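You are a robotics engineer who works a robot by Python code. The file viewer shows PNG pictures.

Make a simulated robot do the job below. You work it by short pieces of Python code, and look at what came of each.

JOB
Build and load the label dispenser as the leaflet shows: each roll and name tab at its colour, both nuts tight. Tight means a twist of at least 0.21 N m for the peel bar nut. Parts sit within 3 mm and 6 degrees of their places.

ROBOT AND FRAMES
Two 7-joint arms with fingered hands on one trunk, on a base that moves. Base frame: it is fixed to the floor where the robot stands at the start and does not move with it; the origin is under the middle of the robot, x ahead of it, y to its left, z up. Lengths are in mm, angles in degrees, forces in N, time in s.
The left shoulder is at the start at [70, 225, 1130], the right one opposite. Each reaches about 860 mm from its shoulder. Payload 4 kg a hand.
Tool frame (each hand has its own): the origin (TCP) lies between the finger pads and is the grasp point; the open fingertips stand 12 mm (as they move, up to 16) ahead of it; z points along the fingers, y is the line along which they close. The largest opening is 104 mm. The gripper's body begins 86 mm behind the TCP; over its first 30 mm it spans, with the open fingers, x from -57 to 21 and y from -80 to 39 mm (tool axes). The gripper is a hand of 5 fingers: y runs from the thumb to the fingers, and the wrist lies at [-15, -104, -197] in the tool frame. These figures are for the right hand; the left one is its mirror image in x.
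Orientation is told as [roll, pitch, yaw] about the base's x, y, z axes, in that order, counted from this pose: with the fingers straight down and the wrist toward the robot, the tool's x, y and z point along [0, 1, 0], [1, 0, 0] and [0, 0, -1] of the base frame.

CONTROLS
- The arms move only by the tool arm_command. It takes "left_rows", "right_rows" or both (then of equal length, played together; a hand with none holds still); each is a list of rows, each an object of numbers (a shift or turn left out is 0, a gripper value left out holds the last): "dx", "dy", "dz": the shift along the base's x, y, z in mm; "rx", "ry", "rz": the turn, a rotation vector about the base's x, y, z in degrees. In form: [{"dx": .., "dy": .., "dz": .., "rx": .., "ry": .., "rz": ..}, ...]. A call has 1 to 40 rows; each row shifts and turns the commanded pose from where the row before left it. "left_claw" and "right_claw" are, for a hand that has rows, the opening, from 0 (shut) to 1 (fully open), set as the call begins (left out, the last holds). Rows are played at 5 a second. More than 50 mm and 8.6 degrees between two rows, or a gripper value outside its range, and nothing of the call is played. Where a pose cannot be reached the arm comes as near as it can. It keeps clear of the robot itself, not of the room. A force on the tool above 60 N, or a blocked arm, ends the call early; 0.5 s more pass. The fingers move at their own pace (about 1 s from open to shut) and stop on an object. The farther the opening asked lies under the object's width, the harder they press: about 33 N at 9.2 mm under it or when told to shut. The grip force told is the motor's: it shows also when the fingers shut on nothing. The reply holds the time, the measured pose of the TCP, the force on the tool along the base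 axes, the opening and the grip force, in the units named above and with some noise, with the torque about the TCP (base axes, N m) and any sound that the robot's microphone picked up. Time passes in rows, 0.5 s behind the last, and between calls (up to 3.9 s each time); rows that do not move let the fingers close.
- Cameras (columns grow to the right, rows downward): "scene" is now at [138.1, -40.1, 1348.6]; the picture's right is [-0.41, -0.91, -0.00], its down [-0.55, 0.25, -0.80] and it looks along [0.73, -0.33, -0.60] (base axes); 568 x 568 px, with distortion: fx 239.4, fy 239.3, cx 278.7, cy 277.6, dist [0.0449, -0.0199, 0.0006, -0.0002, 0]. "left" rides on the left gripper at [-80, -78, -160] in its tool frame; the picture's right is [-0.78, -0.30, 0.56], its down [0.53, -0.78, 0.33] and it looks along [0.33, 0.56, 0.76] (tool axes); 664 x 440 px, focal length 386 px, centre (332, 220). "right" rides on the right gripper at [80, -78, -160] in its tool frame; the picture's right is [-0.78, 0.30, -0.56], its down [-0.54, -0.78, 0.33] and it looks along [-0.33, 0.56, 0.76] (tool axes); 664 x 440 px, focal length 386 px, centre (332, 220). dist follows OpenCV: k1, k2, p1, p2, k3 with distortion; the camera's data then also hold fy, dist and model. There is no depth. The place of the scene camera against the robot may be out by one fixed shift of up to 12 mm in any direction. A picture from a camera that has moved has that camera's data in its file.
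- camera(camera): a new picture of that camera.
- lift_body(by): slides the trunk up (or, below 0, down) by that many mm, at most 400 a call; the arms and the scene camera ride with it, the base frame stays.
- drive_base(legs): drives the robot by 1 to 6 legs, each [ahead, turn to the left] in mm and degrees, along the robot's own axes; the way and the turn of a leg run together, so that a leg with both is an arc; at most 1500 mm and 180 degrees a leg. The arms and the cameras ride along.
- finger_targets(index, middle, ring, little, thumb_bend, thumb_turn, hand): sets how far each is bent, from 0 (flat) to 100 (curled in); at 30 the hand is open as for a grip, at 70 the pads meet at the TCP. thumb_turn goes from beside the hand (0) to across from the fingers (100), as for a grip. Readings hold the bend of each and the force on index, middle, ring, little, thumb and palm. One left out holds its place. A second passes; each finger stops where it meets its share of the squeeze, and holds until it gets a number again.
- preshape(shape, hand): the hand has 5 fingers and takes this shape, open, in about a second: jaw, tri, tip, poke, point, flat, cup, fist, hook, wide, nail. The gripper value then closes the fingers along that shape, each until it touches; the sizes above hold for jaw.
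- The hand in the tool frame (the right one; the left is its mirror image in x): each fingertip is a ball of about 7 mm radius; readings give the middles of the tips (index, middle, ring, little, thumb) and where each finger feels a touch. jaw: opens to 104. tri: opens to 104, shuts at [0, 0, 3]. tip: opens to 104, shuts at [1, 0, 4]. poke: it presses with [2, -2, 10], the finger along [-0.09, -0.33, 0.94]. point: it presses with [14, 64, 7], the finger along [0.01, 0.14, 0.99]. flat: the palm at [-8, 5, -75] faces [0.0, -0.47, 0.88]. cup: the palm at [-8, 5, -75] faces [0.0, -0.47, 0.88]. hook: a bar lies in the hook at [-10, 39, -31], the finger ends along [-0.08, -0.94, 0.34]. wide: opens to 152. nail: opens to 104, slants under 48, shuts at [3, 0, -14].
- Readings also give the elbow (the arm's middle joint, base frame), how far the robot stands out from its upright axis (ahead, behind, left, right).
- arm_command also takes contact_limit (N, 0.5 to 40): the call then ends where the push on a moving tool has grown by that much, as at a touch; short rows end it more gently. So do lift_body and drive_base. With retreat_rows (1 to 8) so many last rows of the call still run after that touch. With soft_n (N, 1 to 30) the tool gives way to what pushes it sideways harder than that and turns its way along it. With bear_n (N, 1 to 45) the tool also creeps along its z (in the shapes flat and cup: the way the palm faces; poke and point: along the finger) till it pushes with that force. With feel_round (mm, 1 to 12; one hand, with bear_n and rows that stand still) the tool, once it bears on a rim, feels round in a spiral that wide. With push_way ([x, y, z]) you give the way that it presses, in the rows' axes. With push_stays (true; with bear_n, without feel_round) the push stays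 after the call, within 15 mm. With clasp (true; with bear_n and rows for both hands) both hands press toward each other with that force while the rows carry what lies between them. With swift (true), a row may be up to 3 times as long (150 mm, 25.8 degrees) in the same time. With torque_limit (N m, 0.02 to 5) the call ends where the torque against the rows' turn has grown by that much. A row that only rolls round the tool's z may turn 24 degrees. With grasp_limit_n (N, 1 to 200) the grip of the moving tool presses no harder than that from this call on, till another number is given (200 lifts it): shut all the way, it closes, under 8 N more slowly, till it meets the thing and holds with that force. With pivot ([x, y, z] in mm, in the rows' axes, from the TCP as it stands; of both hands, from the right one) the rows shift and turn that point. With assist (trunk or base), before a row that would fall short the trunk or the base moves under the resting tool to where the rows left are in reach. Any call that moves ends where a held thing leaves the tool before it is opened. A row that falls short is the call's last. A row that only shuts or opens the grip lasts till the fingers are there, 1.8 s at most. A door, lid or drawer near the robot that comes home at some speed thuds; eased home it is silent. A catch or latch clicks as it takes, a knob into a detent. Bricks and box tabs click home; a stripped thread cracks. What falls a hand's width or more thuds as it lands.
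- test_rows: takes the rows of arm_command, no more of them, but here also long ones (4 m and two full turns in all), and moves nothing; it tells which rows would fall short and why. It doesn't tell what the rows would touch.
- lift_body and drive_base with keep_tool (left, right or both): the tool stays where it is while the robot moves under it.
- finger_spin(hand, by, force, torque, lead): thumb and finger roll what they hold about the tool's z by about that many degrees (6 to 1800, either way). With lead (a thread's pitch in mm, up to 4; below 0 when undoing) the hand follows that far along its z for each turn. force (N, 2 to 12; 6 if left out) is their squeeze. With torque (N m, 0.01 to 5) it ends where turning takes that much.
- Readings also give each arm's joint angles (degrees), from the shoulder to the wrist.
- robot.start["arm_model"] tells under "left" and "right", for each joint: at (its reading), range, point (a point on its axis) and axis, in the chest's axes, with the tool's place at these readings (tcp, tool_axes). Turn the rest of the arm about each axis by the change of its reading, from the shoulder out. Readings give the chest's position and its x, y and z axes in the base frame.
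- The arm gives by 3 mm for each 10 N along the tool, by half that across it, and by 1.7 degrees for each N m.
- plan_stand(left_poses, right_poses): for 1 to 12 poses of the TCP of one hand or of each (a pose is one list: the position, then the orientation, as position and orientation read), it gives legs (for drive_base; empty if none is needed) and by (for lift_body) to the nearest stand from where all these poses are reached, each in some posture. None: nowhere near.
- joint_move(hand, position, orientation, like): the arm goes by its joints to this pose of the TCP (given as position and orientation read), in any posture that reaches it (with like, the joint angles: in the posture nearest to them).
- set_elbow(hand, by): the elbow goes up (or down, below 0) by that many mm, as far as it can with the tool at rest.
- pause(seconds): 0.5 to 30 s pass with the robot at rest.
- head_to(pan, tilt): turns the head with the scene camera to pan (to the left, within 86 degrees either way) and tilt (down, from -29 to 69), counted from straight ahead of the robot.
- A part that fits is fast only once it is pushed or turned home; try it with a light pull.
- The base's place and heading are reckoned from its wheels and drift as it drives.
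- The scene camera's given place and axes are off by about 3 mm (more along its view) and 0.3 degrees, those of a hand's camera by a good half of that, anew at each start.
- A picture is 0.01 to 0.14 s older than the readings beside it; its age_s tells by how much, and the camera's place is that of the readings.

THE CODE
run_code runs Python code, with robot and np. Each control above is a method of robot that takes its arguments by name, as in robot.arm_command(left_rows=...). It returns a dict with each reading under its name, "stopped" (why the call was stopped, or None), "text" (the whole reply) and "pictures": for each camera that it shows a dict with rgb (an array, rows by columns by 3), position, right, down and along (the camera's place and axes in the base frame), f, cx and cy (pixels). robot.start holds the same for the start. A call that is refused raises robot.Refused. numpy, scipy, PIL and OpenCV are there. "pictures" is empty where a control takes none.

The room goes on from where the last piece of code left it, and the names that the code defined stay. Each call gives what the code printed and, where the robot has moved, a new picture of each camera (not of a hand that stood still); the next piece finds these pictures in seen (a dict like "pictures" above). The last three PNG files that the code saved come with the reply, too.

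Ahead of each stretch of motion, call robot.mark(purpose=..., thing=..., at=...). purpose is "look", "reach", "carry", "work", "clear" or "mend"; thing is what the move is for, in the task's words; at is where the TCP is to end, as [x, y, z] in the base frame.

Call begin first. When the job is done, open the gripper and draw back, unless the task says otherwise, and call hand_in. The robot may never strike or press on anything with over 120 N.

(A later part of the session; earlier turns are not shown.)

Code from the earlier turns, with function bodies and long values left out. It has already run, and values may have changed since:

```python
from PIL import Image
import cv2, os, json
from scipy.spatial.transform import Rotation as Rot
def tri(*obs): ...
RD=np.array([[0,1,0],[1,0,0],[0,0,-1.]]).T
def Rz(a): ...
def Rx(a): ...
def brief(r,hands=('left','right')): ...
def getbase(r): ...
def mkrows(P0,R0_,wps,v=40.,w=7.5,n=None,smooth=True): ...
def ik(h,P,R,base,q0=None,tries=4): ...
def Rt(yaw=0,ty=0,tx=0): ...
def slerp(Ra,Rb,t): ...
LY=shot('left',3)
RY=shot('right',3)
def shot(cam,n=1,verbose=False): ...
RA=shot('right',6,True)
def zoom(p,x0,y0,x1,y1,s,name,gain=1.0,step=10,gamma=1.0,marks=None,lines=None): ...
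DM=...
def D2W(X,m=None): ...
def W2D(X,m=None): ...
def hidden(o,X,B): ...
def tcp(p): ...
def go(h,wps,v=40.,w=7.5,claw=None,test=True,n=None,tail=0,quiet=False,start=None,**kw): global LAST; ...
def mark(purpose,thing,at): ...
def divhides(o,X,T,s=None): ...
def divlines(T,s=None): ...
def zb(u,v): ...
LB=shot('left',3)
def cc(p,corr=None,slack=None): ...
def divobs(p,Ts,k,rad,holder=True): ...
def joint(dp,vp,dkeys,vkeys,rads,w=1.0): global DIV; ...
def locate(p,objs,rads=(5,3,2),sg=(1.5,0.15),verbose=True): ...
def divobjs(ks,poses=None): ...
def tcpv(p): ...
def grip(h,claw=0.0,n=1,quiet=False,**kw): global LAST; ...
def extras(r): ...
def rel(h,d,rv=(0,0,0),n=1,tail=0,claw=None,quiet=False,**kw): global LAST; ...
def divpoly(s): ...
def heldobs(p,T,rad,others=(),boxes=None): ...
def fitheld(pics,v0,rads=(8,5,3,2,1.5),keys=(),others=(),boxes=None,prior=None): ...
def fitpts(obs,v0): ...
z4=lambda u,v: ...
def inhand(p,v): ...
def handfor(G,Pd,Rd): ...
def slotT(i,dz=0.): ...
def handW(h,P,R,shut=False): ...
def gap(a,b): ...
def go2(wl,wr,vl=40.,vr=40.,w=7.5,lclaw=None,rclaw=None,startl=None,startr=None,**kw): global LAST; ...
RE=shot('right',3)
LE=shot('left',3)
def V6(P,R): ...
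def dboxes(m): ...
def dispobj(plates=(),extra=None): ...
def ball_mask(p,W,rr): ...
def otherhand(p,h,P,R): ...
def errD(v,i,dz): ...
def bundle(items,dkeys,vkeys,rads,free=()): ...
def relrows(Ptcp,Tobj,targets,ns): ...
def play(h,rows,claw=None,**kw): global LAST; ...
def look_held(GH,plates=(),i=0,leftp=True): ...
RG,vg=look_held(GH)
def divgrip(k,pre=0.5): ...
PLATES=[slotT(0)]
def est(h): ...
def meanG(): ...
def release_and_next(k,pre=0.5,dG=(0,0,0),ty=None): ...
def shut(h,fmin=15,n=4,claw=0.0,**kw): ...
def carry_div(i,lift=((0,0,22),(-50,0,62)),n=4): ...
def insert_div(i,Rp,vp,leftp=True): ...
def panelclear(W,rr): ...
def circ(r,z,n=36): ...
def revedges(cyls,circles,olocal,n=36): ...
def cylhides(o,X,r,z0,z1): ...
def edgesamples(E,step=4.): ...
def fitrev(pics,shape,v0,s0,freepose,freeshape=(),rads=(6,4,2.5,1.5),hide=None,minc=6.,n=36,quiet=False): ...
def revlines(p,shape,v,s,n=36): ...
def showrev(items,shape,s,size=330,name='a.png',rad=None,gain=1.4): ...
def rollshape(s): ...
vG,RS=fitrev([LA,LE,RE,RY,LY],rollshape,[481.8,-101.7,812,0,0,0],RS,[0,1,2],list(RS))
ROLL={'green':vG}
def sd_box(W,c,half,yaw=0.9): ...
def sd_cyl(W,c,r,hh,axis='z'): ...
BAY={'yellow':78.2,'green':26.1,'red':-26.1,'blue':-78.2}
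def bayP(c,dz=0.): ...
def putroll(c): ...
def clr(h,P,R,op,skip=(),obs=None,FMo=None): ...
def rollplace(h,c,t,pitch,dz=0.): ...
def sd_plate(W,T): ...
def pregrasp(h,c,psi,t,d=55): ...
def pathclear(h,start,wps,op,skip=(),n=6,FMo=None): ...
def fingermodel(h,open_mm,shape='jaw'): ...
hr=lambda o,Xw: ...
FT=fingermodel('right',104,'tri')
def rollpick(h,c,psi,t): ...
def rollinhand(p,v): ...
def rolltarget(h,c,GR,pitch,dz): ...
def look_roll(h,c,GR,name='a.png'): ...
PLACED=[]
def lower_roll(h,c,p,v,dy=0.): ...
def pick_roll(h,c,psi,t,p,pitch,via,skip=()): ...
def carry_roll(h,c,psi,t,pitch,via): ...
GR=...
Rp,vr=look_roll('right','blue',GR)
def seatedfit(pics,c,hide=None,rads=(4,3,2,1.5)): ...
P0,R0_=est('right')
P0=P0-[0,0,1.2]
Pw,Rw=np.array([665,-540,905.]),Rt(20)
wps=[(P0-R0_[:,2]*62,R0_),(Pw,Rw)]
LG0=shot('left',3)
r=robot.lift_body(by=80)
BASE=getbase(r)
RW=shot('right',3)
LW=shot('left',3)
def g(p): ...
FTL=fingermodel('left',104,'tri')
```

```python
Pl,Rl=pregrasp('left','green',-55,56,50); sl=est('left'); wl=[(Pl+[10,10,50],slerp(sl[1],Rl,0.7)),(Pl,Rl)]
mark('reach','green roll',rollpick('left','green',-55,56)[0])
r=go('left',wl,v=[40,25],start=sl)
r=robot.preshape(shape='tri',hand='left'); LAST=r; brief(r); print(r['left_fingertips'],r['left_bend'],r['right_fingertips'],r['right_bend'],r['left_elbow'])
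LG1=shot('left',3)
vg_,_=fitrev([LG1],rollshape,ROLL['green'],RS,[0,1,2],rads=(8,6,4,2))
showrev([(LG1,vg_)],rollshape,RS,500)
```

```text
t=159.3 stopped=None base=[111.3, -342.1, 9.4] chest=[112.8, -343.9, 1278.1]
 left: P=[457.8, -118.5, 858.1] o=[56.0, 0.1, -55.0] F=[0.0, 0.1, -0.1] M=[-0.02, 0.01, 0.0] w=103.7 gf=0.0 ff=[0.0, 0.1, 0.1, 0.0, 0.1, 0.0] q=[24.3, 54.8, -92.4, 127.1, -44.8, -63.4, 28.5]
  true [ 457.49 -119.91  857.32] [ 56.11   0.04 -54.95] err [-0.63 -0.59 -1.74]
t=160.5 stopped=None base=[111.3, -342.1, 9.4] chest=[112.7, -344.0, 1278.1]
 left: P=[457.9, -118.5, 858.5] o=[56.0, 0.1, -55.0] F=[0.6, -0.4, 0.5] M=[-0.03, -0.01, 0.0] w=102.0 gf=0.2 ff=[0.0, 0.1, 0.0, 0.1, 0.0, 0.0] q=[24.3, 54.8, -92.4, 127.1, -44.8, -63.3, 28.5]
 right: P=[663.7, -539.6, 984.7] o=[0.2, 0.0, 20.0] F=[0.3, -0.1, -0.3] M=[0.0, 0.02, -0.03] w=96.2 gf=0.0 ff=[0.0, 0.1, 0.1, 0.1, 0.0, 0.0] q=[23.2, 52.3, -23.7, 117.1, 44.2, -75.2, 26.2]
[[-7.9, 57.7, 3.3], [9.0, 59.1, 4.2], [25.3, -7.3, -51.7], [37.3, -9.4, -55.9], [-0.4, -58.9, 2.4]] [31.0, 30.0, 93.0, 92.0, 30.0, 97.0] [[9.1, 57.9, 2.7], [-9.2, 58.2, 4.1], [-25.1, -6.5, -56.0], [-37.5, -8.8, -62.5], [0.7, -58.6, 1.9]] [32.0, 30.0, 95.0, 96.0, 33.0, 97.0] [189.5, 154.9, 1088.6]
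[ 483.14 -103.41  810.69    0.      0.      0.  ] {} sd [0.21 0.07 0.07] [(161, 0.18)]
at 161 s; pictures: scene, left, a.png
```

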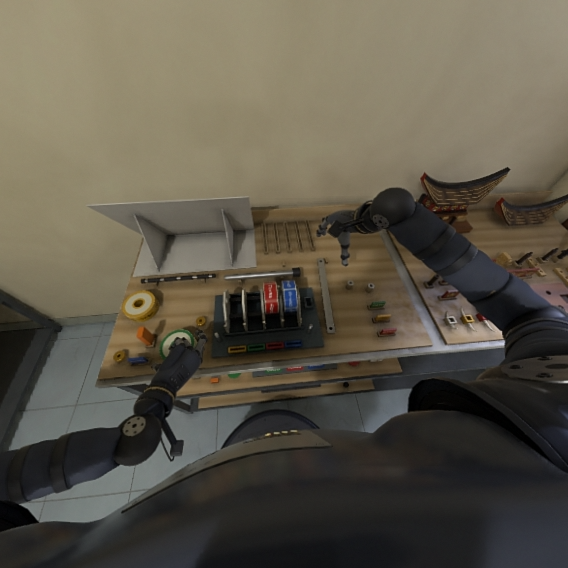

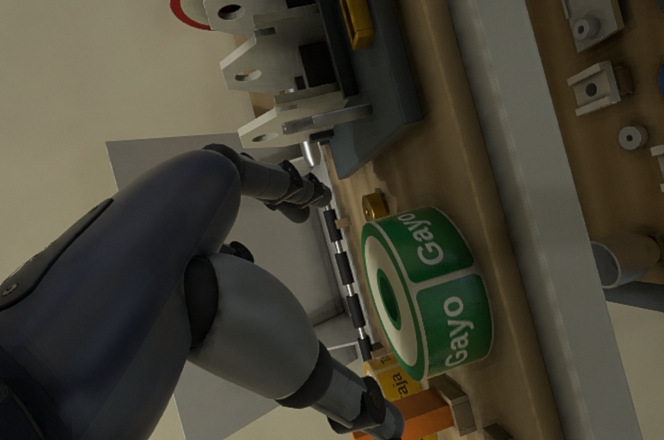

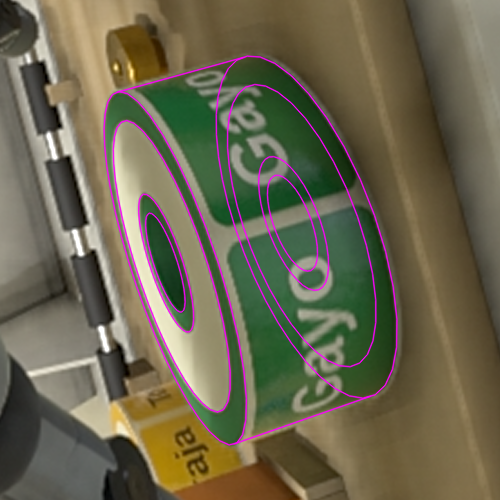

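```python
def grasp_roll(h,c,psi,t,p,skip=()):
    FMo=fingermodel(h,104,'tri')
    Pg,Rg=rollpick(h,c,psi,t); st=tcp(p); lean=Rz(psi)@np.array([0,1. if h=='right' else -1.,0])
    w=[(Pg+lean*7+[0,0,16],Rg),(Pg,Rg)]
    print(pathclear(h,st,w,104,skip=('table',)+tuple(skip),FMo=FMo))
    mark('reach',c+' roll',Pg)
    r=go(h,w,v=[16,9],start=st)
    if max(r[h+'_finger forces'])>1.5: raise RuntimeError('touch before closing')
    r=shut(h,12,4,grasp_limit_n=20)
    if not 80<r[h+'_grip_width']<96: raise RuntimeError('width')
ROLL['green']=vg_
grasp_roll('left','green',-55,56,LG1,skip=('green',))
GR=carry_roll('left','green',-55,56,12,lambda P0,R0_,Ph,Rh:[(P0+[30,-10,95],slerp(R0_,Rh,0.35)),(Ph+[-20,85,10],slerp(R0_,Rh,0.8))])
Rp,vr=look_roll('left','green',GR)
```

```text
(17.3, 'base', 3, 1, np.float64(1.0))
t=162.7 stopped=None base=[111.3, -342.1, 9.4] chest=[112.4, -345.4, 1280.3]
 left: P=[478.5, -105.7, 814.1] o=[56.0, 0.1, -55.0] F=[0.8, 0.8, 0.5] M=[-0.02, 0.0, 0.0] w=102.0 gf=0.1 ff=[0.1, 0.0, 0.1, 0.0, 0.0, 0.0] q=[24.5, 52.5, -92.1, 116.6, -47.7, -57.5, 35.1]
  true [ 478.85 -105.54  815.46] [ 56.1    0.11 -54.93] err [-0.19  0.74  1.27]
t=164.7 stopped=None base=[111.3, -342.1, 9.4] chest=[112.3, -345.3, 1280.2]
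 left: P=[478.3, -105.5, 813.9] o=[56.0, 0.1, -54.8] F=[-0.8, 0.0, -0.2] M=[-0.01, -0.01, 0.02] w=83.2 gf=20.3 ff=[10.2, 9.4, 0.0, 0.0, 20.4, 0.0] q=[24.5, 52.6, -92.1, 116.6, -47.7, -57.4, 35.1]
  tips [[-8.8, 49.0, 4.4], [8.7, 49.3, 4.0], [25.0, -6.8, -62.0], [36.7, -8.0, -67.6], [0.0, -49.1, 3.2]]
   left_mean force : [-0.2, 0.01, -0.05]
   left_touch : [[-8.1, 44.4, 5.6], [8.2, 44.9, 3.9], None, None, [-1.2, -44.5, 1.0]]
   right_mean force : [-0.2, -0.04, 0.1]
(22.3, 'base', 3, 0, np.float64(0.17))
t=169.1 stopped=None base=[111.3, -342.1, 9.4] chest=[112.5, -345.2, 1280.8]
 left: P=[587.5, -308.9, 943.7] o=[-34.0, -12.0, 1.0] F=[-0.1, -0.8, -1.1] M=[0.03, -0.01, 0.04] w=82.6 gf=20.3 ff=[9.8, 9.6, 0.0, 0.0, 20.1, 0.0] q=[33.1, 32.1, -65.3, 115.8, 9.6, -49.1, 80.2]
  true [ 587.81 -308.97  945.13] [-34.   -12.1    1.12] err [ 1.67 -0.36  0.57]
   left_touch [[-7.2, 43.6, 5.9], [8.6, 44.4, 4.4], None, None, [0.4, -43.9, 1.0]]
left n 156 med 0.17 slack [-0.54  1.13 -0.41 -0.06  0.07 -0.02]
[ 588.13 -312.14  939.14   92.31    0.   -179.48] {} sd [0.2  0.07 0.28 0.15 0.18] [(73, 0.29)]
roll off its seat [ 0.9  -0.05 71.48] axis tilt (x,z) deg [ 0.4  -2.31]
at 170 s; pictures: scene, left, a.png
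```

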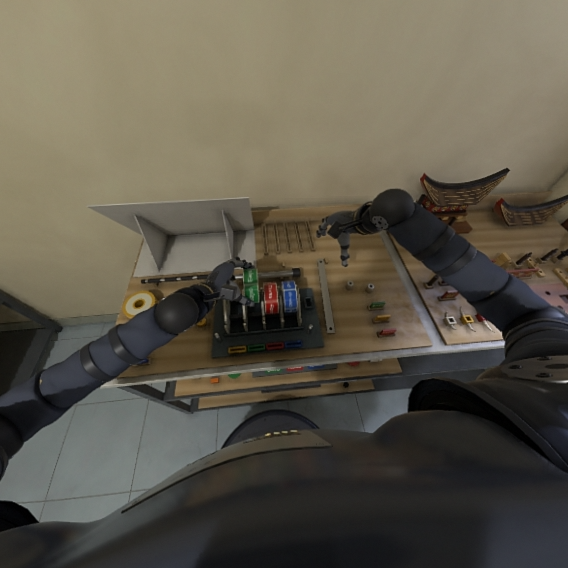

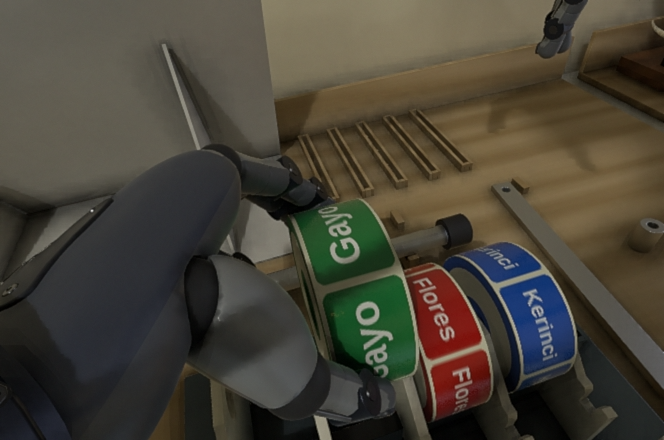

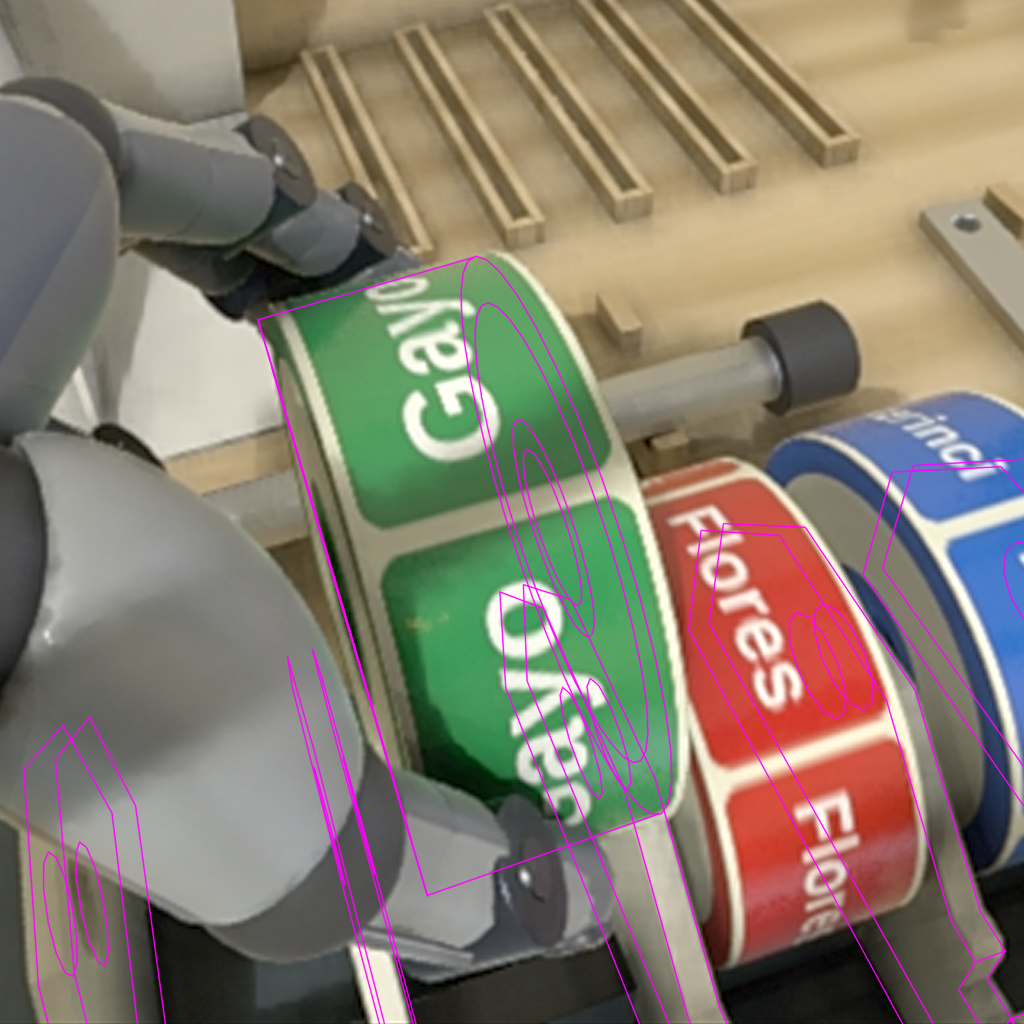

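```python
r=lower_roll('left','green',Rp,vr,0.6)
Rp,vr=look_roll('left','green',GR)
PLACED.append('green')
for c in PLACED: _=seatedfit([Rp],c)
```

```text
t=175.6 stopped=stopped in row 9 (left hand): the force on the tool changed by as much as was asked; the commanded pose now lies on the row's line, as far along as the tool got base=[111.3, -342.1, 9.4] chest=[112.6, -345.4, 1280.0]
 left: P=[586.5, -308.7, 872.7] o=[-34.0, -12.0, 1.0] F=[0.9, 0.8, -1.6] M=[-0.01, 0.01, 0.02] w=82.7 gf=20.1 ff=[10.1, 9.7, 0.1, 0.1, 19.9, 0.0] q=[26.7, 30.2, -65.9, 106.3, 2.3, -38.9, 80.9]
   left_touch : [[-7.7, 44.3, 5.1], [9.7, 44.5, 4.0], None, None, [-1.1, -43.7, 1.1]]
   stopped in row 9 (left hand) : the force on the tool changed by as much as was asked; the commanded pose now lies on the row's line, as far along as the tool got
left n 206 med 0.37 slack [-0.5   0.96  1.49  0.06  0.22 -0.02]
[ 585.42 -312.97  869.28   89.79    0.   -179.22] {} sd [0.16 0.05 0.23 0.12 0.1 ] [(100, 0.25)]
roll off its seat [-1.83 -0.84  1.61] axis tilt (x,z) deg [0.13 0.21]
red y off 1.2
blue y off -0.18
green y off -0.9
at 176 s; pictures: scene, left, a.png
```

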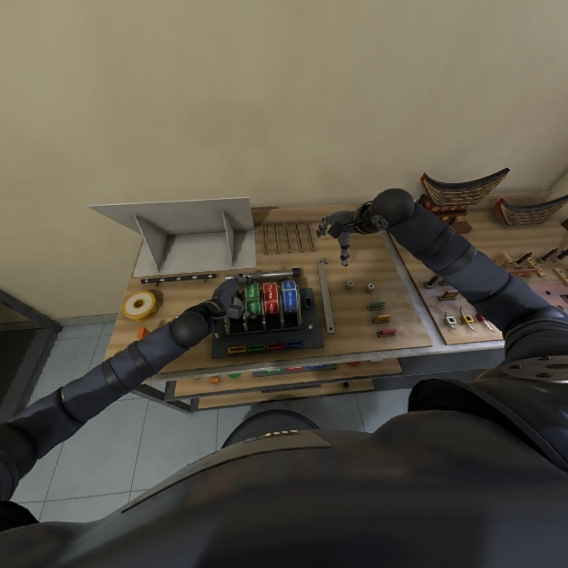

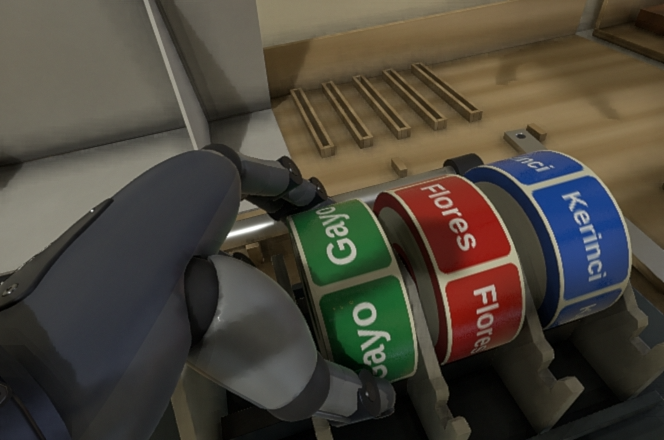

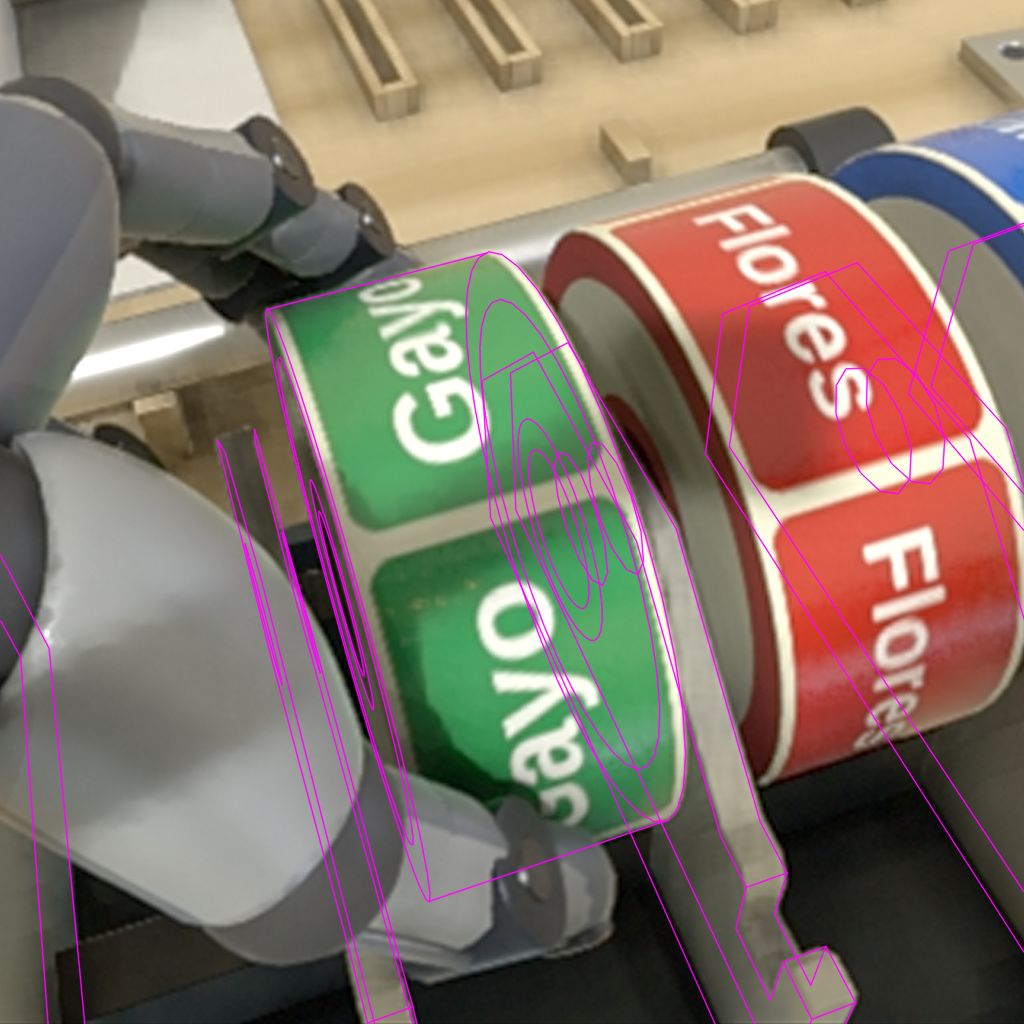

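```python
putroll('green')
ROLL['yellow'],_=fitrev([RE,LW,RY,RG],rollshape,ROLL['yellow'],RS,[0,1],rads=(4,2))
P0,R0_=est('left')
for t in (42,46):
    print(t,[(pitch,clr('left',*rollplace('left','yellow',t,pitch),104,skip=('table',),FMo=FTL)) for pitch in (5,12)])
    for psi in (5,-5,-15,-25,-80,-95):
        P,R=rollpick('left','yellow',psi,t); q,e,m=ik('left',P,R,BASE,np.array(LAST['left_joint angles']),tries=0)
        print('  ',psi,clr('left',P,R,104,skip=('yellow','table'),FMo=FTL),round(e,1),round(m),q.round(0))
```

```text
[623.    32.01 812.06   0.     0.     0.  ] {} sd [0.06 0.06] [(154, 0.29), (139, 0.23), (72, 0.49), (146, 0.82)]
42 [(5, (8.5, 'pl0', 15)), (12, (8.4, 'pl0', 25))]
   5 (24.6, 'roller', 1) 0.0 37 [ 27.  29. -53.  87. -16. -78.  32.]
   -5 (27.5, 'roller', 1) 0.0 45 [ 25.  33. -53.  91. -14. -70.  28.]
   -15 (21.7, 'stop', 33) 0.0 49 [ 24.  39. -55.  95. -11. -61.  24.]
   -25 (17.4, 'stop', 33) 0.0 47 [ 20.  42. -51.  97.  -9. -51.  16.]
   -80 (18.6, 'stop', 30) 0.0 58 [ 50.  59. -89.  83. -27.  15.  31.]
   -95 (24.0, 'stop', 30) 0.0 65 [ 48.  56. -82.  73. -33.  35.  26.]
46 [(5, (8.1, 'pl0', 15)), (12, (8.1, 'pl0', 15))]
   5 (24.5, 'roller', 1) 0.0 35 [ 26.  26. -52.  85. -20. -80.  31.]
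   -5 (27.4, 'roller', 1) 0.0 42 [ 27.  33. -58.  90. -16. -73.  31.]
   -15 (17.6, 'stop', 33) 0.0 50 [ 22.  36. -53.  94. -17. -63.  23.]
   -25 (11.4, 'stop', 33) 0.0 48 [ 21.  41. -53.  96. -15. -52.  18.]
   -80 (13.3, 'stop', 30) 0.0 61 [ 43.  59. -82.  83. -23.  13.  22.]
   -95 (20.4, 'stop', 30) 0.0 71 [ 41.  56. -74.  73. -34.  35.  22.]
at 178 s; pictures: none, as the robot has not moved
```

```python
Py,Ry_=pregrasp('left','yellow',-6,44,50)
wps=[(P0-R0_[:,2]*62,R0_),((595,-130,945),slerp(R0_,Ry_,0.4)),(Py+[0,-20,40],slerp(R0_,Ry_,0.9)),(Py,Ry_)]
print(pathclear('left',wps[0],wps[1:],104,FMo=FTL))
mark('clear','green roll',wps[0][0])
r=grip('left',1.0,n=2,quiet=True)
mark('reach','yellow roll',rollpick('left','yellow',-6,44)[0])
r=go('left',wps,v=[22,45,45,25],w=7.5,start=(P0,R0_),tail=1)
LY1=shot('left',3)
vy_,_=fitrev([LY1],rollshape,ROLL['yellow'],RS,[0,1,2],rads=(8,6,4,2))
showrev([(LY1,vy_)],rollshape,RS,500)
```

```text
(23.3, 'yellow', 0, 2, np.float64(1.0))
t=183.9 stopped=None base=[111.3, -342.1, 9.4] chest=[112.2, -345.3, 1280.3]
 left: P=[618.6, 3.9, 858.2] o=[43.7, -0.2, -6.1] F=[0.6, 0.5, -0.4] M=[0.01, 0.01, -0.01] w=101.9 gf=0.1 ff=[0.0, 0.1, 0.0, 0.1, 0.0, 0.1] q=[49.2, 40.6, -85.6, 99.5, -0.9, -80.9, 45.7]
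  true [619.28   1.91 858.62] [43.82 -0.18 -6.13] err [-0.59 -0.27 -0.44]
[624.82  30.13 810.72   0.     0.     0.  ] {} sd [0.1  0.18 0.1 ] [(183, 0.18)]
at 185 s; pictures: scene, left, a.png
```

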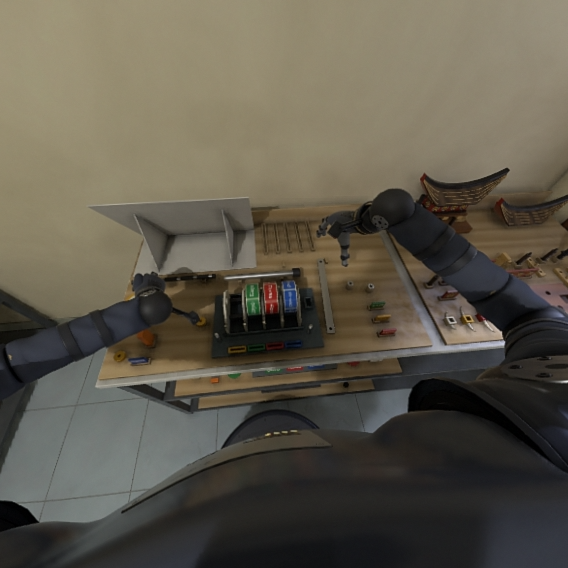

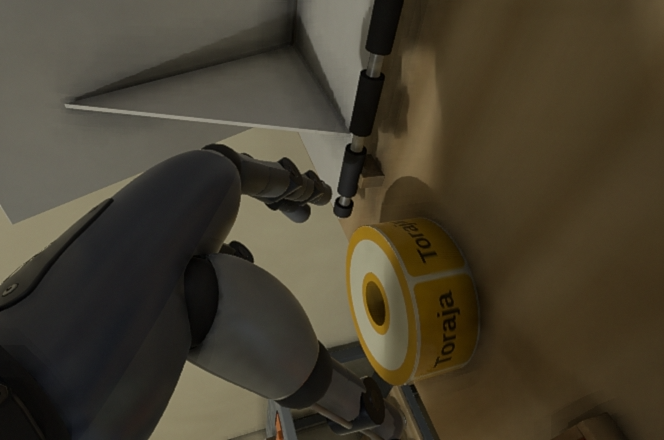

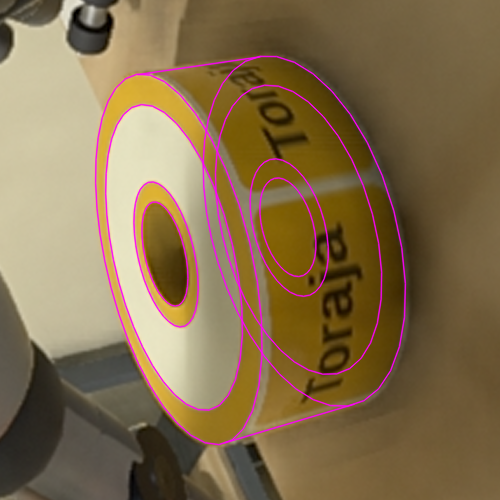

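```python
ROLL['yellow']=vy_
grasp_roll('left','yellow',-6,44,LY1,skip=('yellow',))
GR=carry_roll('left','yellow',-6,44,8,lambda P0,R0_,Ph,Rh:[(P0+[-5,-60,95],slerp(R0_,Rh,0.35)),(Ph+[5,85,10],slerp(R0_,Rh,0.8))])
Rp,vr=look_roll('left','yellow',GR)
```

```text
(25.9, 'roller', 1, 1, np.float64(1.0))
t=186.4 stopped=None base=[111.3, -342.1, 9.4] chest=[112.4, -345.4, 1280.3]
 left: P=[623.4, 26.1, 813.1] o=[44.2, 0.0, -6.1] F=[-1.2, -0.2, -0.4] M=[-0.01, 0.0, -0.03] w=101.9 gf=0.1 ff=[0.0, 0.0, 0.0, 0.0, 0.0, 0.0] q=[46.1, 39.6, -86.1, 91.0, -4.3, -73.6, 48.2]
  true [623.68  25.46 814.7 ] [44.26 -0.24 -6.13] err [-0.62  0.31  0.48]
t=188.4 stopped=None base=[111.3, -342.1, 9.4] chest=[112.5, -345.4, 1280.3]
 left: P=[623.5, 26.0, 813.3] o=[44.2, 0.0, -6.1] F=[1.0, 0.0, -0.4] M=[-0.02, 0.03, 0.02] w=87.8 gf=20.2 ff=[9.1, 9.2, 0.0, 0.0, 18.0, 0.0] q=[46.1, 39.6, -86.1, 91.0, -4.3, -73.6, 48.2]
  tips [[-9.0, 48.8, 4.5], [9.3, 49.6, 4.3], [23.6, -7.1, -60.7], [36.0, -6.9, -66.5], [0.5, -48.8, 3.7]]
   left_mean force : [-0.09, 0.04, -0.1]
   left_touch : [[-8.6, 44.3, 3.1], [8.6, 46.4, 2.6], None, None, [-0.5, -44.0, 2.6]]
   right_mean force : [-0.19, -0.17, 0.01]
(30.6, 'stop', 33, 0, np.float64(0.17))
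t=192.7 stopped=None base=[111.3, -342.1, 9.4] chest=[112.6, -345.1, 1280.5]
 left: P=[586.5, -255.8, 944.3] o=[-46.0, -7.8, 0.8] F=[0.7, -1.0, -1.9] M=[0.05, -0.01, 0.05] w=86.9 gf=20.0 ff=[8.0, 9.2, 0.0, 0.0, 17.3, 0.0] q=[31.8, 43.5, -61.8, 112.9, 29.3, -29.2, 74.9]
  true [ 586.21 -255.9   944.68] [-45.9   -7.65   0.86] err [0.55 0.62 0.06]
   left_touch [[-8.1, 43.8, 4.7], [9.5, 44.7, 3.7], None, None, [-0.3, -44.0, 3.5]]
left n 164 med 0.27 slack [ 0.84  1.09  0.67  0.01 -0.01 -0.06]
[ 584.57 -258.84  940.61   89.67    0.   -179.43] {} sd [0.19 0.09 0.22 0.12 0.12] [(91, 0.18)]
roll off its seat [-1.82  1.19 72.95] axis tilt (x,z) deg [0.35 0.33]
at 193 s; pictures: scene, left, a.png
```

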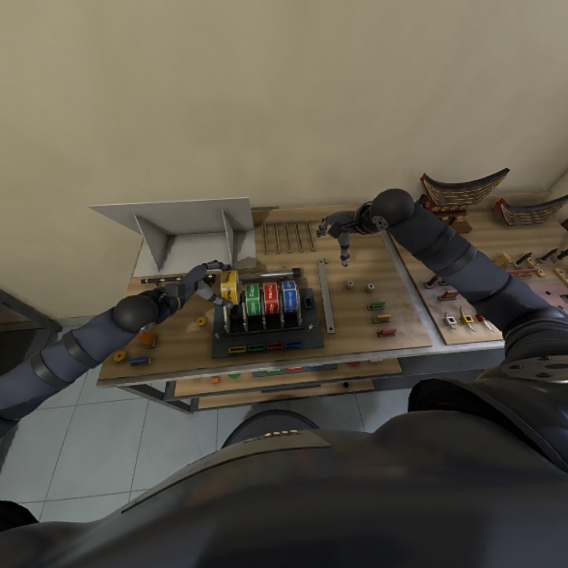

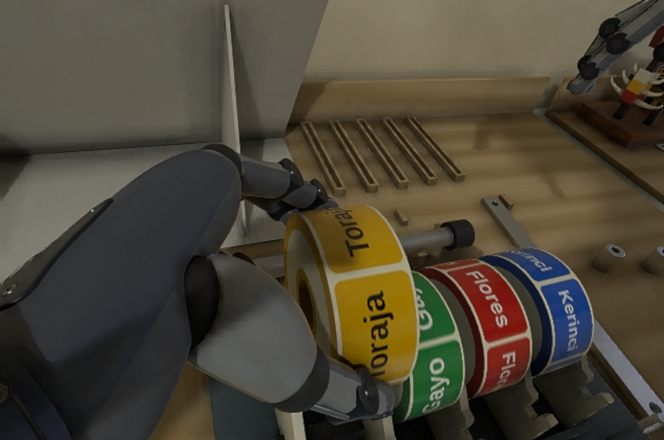

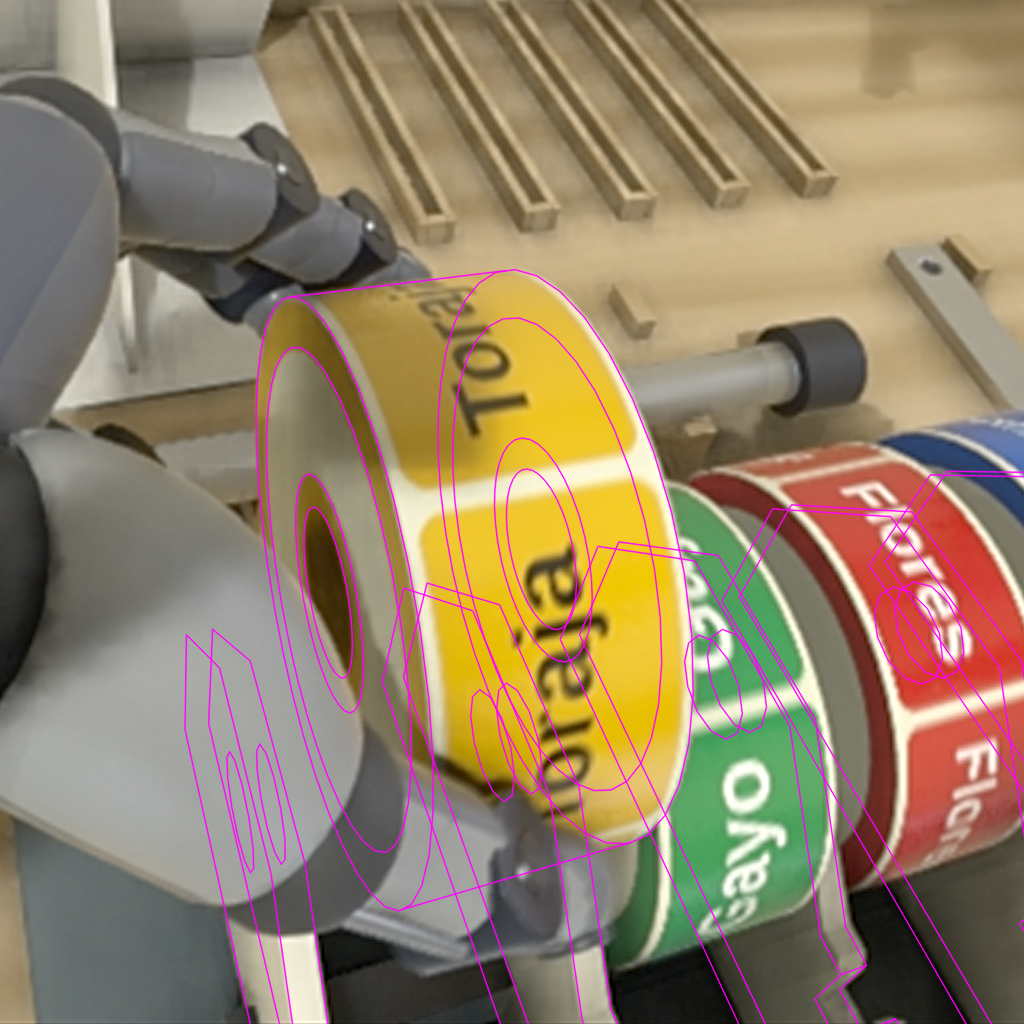

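```python
r=lower_roll('left','yellow',Rp,vr,0.0)
Rp,vr=look_roll('left','yellow',GR)
PLACED.append('yellow'); putroll('yellow')
for c in PLACED: _=seatedfit([Rp],c)
def axleshape(s):  # local z from the head's inner face toward the tip
    return [(s['rh'],-s['lh'],s['rh'],0),(s['r'],0,s['r'],s['l']),(s['r'],s['l'],s['rt'],s['lt'])],[(s['rh'],-s['lh']),(s['rh'],0),(s['rt'],s['lt'])]
print(tri((cc(RA),288,85),(cc(LW),338,198)),tri((cc(RA),307,279),(cc(RW),193,223)))
```

```text
t=199.2 stopped=stopped in row 10 (left hand): the force on the tool changed by as much as was asked; the commanded pose now lies on the row's line, as far along as the tool got base=[111.3, -342.1, 9.4] chest=[112.2, -345.4, 1280.4]
 left: P=[586.7, -258.9, 873.1] o=[-46.0, -7.8, 0.8] F=[0.8, 0.1, -1.2] M=[0.0, -0.03, 0.0] w=86.0 gf=19.9 ff=[7.6, 9.7, 0.1, 0.1, 16.8, 0.0] q=[26.8, 39.5, -63.2, 102.3, 26.1, -20.2, 71.4]
   left_touch : [[-8.7, 43.2, 5.0], [7.6, 45.4, 3.5], None, None, [0.3, -45.0, 2.4]]
   stopped in row 10 (left hand) : the force on the tool changed by as much as was asked; the commanded pose now lies on the row's line, as far along as the tool got
left n 225 med 0.4 slack [ 1.5   2.55  1.1  -0.06 -0.11  0.12]
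[ 584.74 -261.31  868.95   89.92    0.   -179.5 ] {} sd [0.14 0.08 0.19 0.12 0.11] [(83, 0.18)]
roll off its seat [-1.68 -1.27  1.29] axis tilt (x,z) deg [0.41 0.08]
red y off 1.15
blue y off 0.46
green y off -0.64
yellow y off -1.75
(array([ 707.34, -211.15,  816.73]), [1.8, 1.8]) (array([ 704.15, -457.88,  828.05]), [0.6, 0.6])
at 200 s; pictures: scene, left, a.png
```

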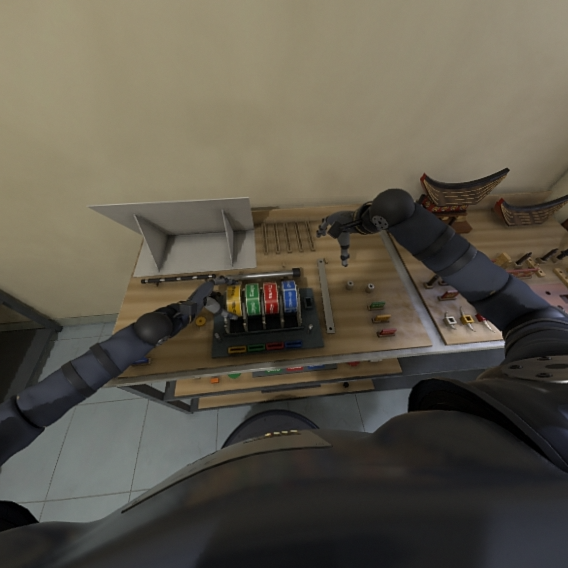

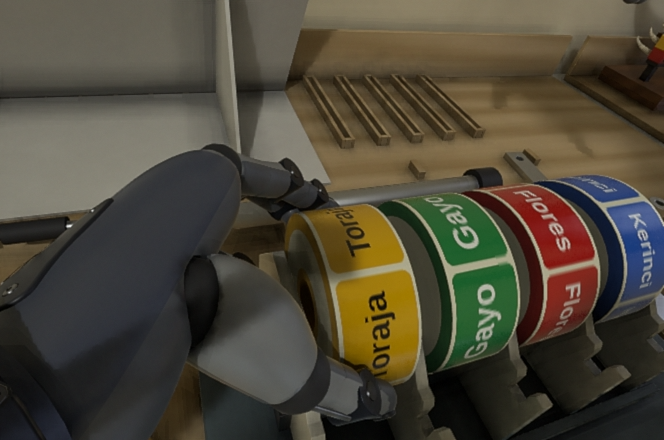

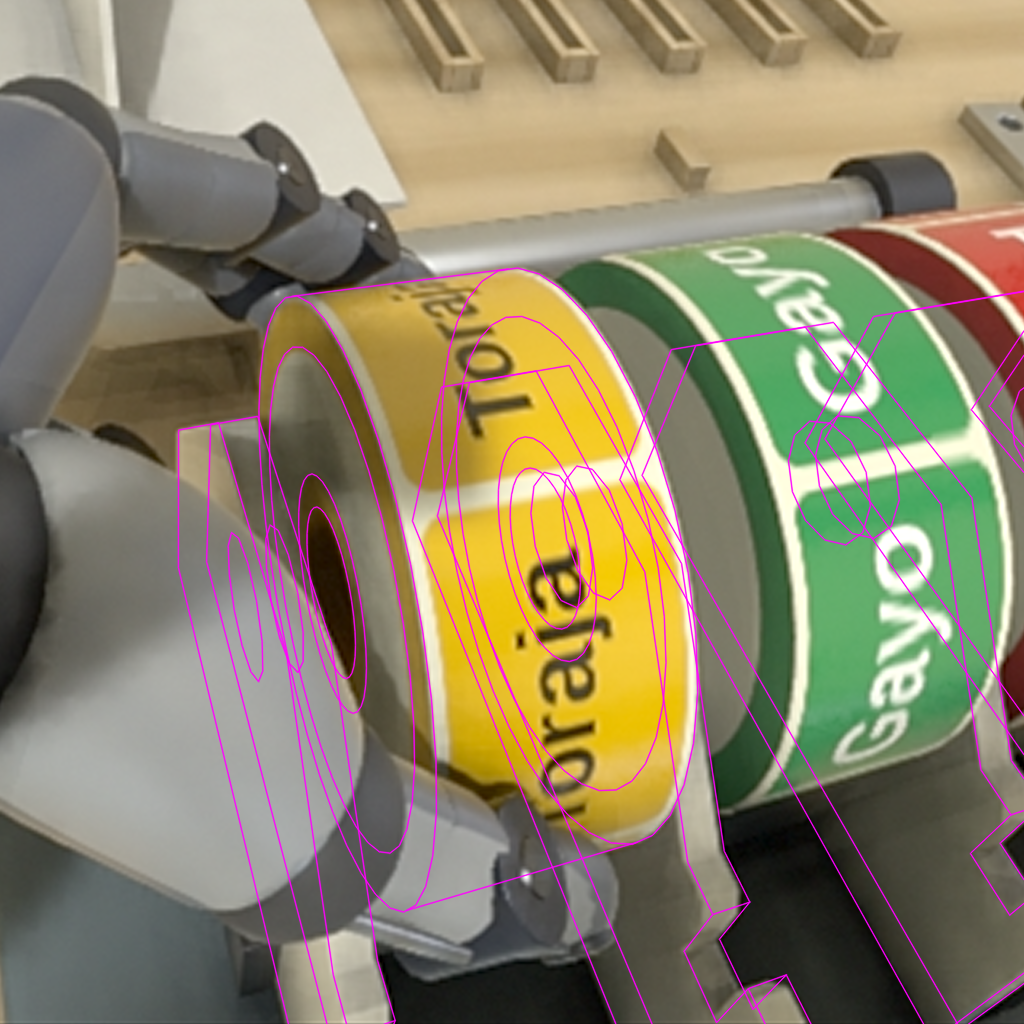

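```python
AS=dict(rh=14.,lh=22.,r=9.5,l=222.,rt=5.,lt=238.)
va=np.array([706,-448,812,-90,0,0.])
va,AS=fitrev([RA,RY,RW,LB,LW,LY],axleshape,va,AS,[0,1,2,3,5],['rh','lh','r'],rads=(8,6,4,2.5,1.5),n=20)
va,AS=fitrev([RA,RY,RW,LB,LW,LY],axleshape,va,AS,[0,1,2,3,5],list(AS),rads=(4,2.5,1.5),n=20)
a=zoom(cc(RA),260,70,340,150,7,None,1.2,0,0.8,lines=revlines(RA,axleshape,va,AS,20)); b=zoom(cc(RW),150,170,230,250,7,None,1.5,0,0.8,lines=revlines(RW,axleshape,va,AS,20)); c=zoom(cc(RA),270,235,350,315,7,None,1.2,0,0.8,lines=revlines(RA,axleshape,va,AS,20))
Image.fromarray(np.hstack([a,b,c])).save('a.png')
SOCK=D2W([DM['sx'],DM['sy'],0]); print(SOCK)
for h in ('left','right'):
    for lean in (0,10,20):
        R=Rz(0.9)@Rx(lean)@RD; F=fingermodel(h,44,'tri')
        q1,e1,m1=ik(h,np.array([513.4,-16.2,858]),R,BASE,np.array(LAST[h+'_joint angles']),tries=2); q2,e2,m2=ik(h,SOCK+[0,0,64],R,BASE,q1,tries=2)
        print(h,lean,'pick',round(e1,1),round(m1),'place',round(e2,1),round(m2),q2.round(0),clr(h,SOCK+[0,0,64],R,44,FMo=F))
```

```text
[ 709.29 -444.89  816.84  -90.08    0.      1.13] {'rh': 15.35, 'lh': 23.96, 'r': 1.87} sd [0.11 0.13 0.17 0.11 0.06 0.08 0.18 0.03] [(174, 0.4), (193, 0.25), (172, 0.38), (100, 0.42), (130, 0.26), (132, 0.36)]
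[ 708.99 -444.75  817.18  -89.28    0.      1.43] {'rh': 15.32, 'lh': 24.68, 'r': 2.15, 'l': 229.02, 'rt': 6.96, 'lt': 236.31} sd [0.11 0.13 0.17 0.08 0.05 0.09 0.17 0.03 1.3  0.32 0.27] [(200, 0.28), (194, 0.25), (179, 0.46), (99, 0.3), (158, 0.39), (184, 0.29)]
[ 590.63 -479.46  806.86]
left 0 pick 0.0 25 place 0.0 9 [ 50. -14. -87.  74.  13. -83.  80.] (-2.0, 'blue', 21)
left 10 pick 0.0 24 place 0.0 3 [ 50. -20. -88.  66.  12. -89.  74.] (8.5, 'blue', 21)
left 20 pick 0.0 24 place 11.7 0 [ 51. -23. -90.  62.  10. -93.  71.] (17.2, 'pl4', 6)
right 0 pick 19.0 0 place 0.0 22 [ 46.  56. -83. 122.  16. -73.  87.] (18.0, 'pl4', 0)
right 10 pick 0.0 0 place 0.0 22 [ 35.  60. -71. 122.  16. -61.  86.] (17.4, 'pl4', 0)
right 20 pick 0.0 7 place 0.0 23 [ 19.  61. -54. 121.  18. -49.  82.] (17.2, 'pl4', 0)
at 200 s; pictures: a.png
```

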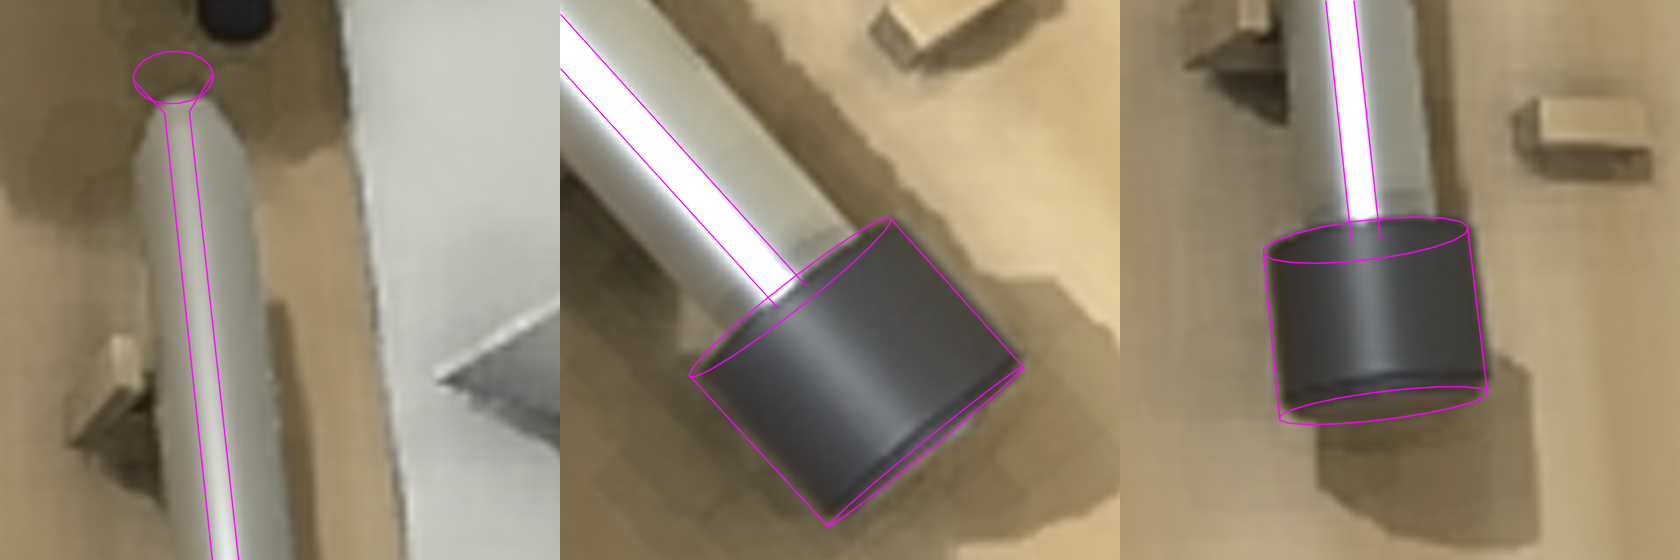

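```python
AS=dict(rh=15.,lh=24.,r=10.,l=219.,rt=4.5,lt=232.)
va=np.array([709.2,-444.8,817,-90,0,0.9])
va,AS=fitrev([RA,RY,RW,LB,LW,LY],axleshape,va,AS,[0,1,2,3,5],['rh','lh','r','l','lt'],rads=(2.5,2,1.5),n=20)
a=zoom(cc(RA),260,70,340,150,7,None,1.2,0,0.8,lines=revlines(RA,axleshape,va,AS,20)); b=zoom(cc(RW),150,170,230,250,7,None,1.5,0,0.8,lines=revlines(RW,axleshape,va,AS,20)); c=zoom(cc(LW),300,140,380,220,7,None,1.5,0,0.8,lines=revlines(LW,axleshape,va,AS,20))
Image.fromarray(np.hstack([a,b,c])).save('a.png')
def testposes(h,poses,start=None):
    P0,R0_=start or est(h); rows=[]
    for P,R in poses:
        rows.append(dict(zip(('dx','dy','dz','rx','ry','rz'),map(float,np.r_[np.array(P)-P0,Rot.from_matrix(R@R0_.T).as_rotvec(degrees=True)])))); P0,R0_=np.array(P,float),R
    return robot.test_rows(**{h+'_rows':rows})['text'].split('\n')[0]
R_=Rz(0.9)@RD
for lean in (0,5,10):
    R=Rz(0.9)@Rx(lean)@RD
    print(lean,testposes('left',[((560,-150,950),R),((513,-16,900),R),((513,-16,858),R),((513,-16,960),R),((480,-400,960),R),(SOCK+[0,0,100],R),(SOCK+[0,0,64],R)]))
print('nut',testposes('left',[((560,-150,950),R_),((560,-150,810),R_),((500,-200,900),R_),((497,-468,900),R_),((497,-468,850),R_)]))
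print('tab',testposes('left',[((560,-150,950),R_),((457,0,825),R_),((457,0,900),R_),((466,-418,900),R_),((466,-418,830),R_)]))
```

```text
[ 710.62 -444.87  815.96  -89.76    0.      0.99] {'rh': 15.4, 'lh': 24.15, 'r': 10.1, 'l': 222.4, 'lt': 231.94} sd [0.09 0.13 0.14 0.07 0.05 0.07 0.17 0.02 0.87 0.25] [(191, 0.17), (156, 0.22), (167, 0.08), (143, 0.16), (161, 0.22), (183, 0.22)]
0 every row is in reach
5 every row is in reach
10 left hand would fall short: row 6, 7 (row 6: the arm would meet the robot's body; short by 6.0 mm and 0.0 degrees; the last pose is in reach with the trunk moved by -100.0 mm; with assist the robot looks for a place from which the rows are in reach)
nut every row is in reach
tab every row is in reach
at 203 s; pictures: scene, a.png
```

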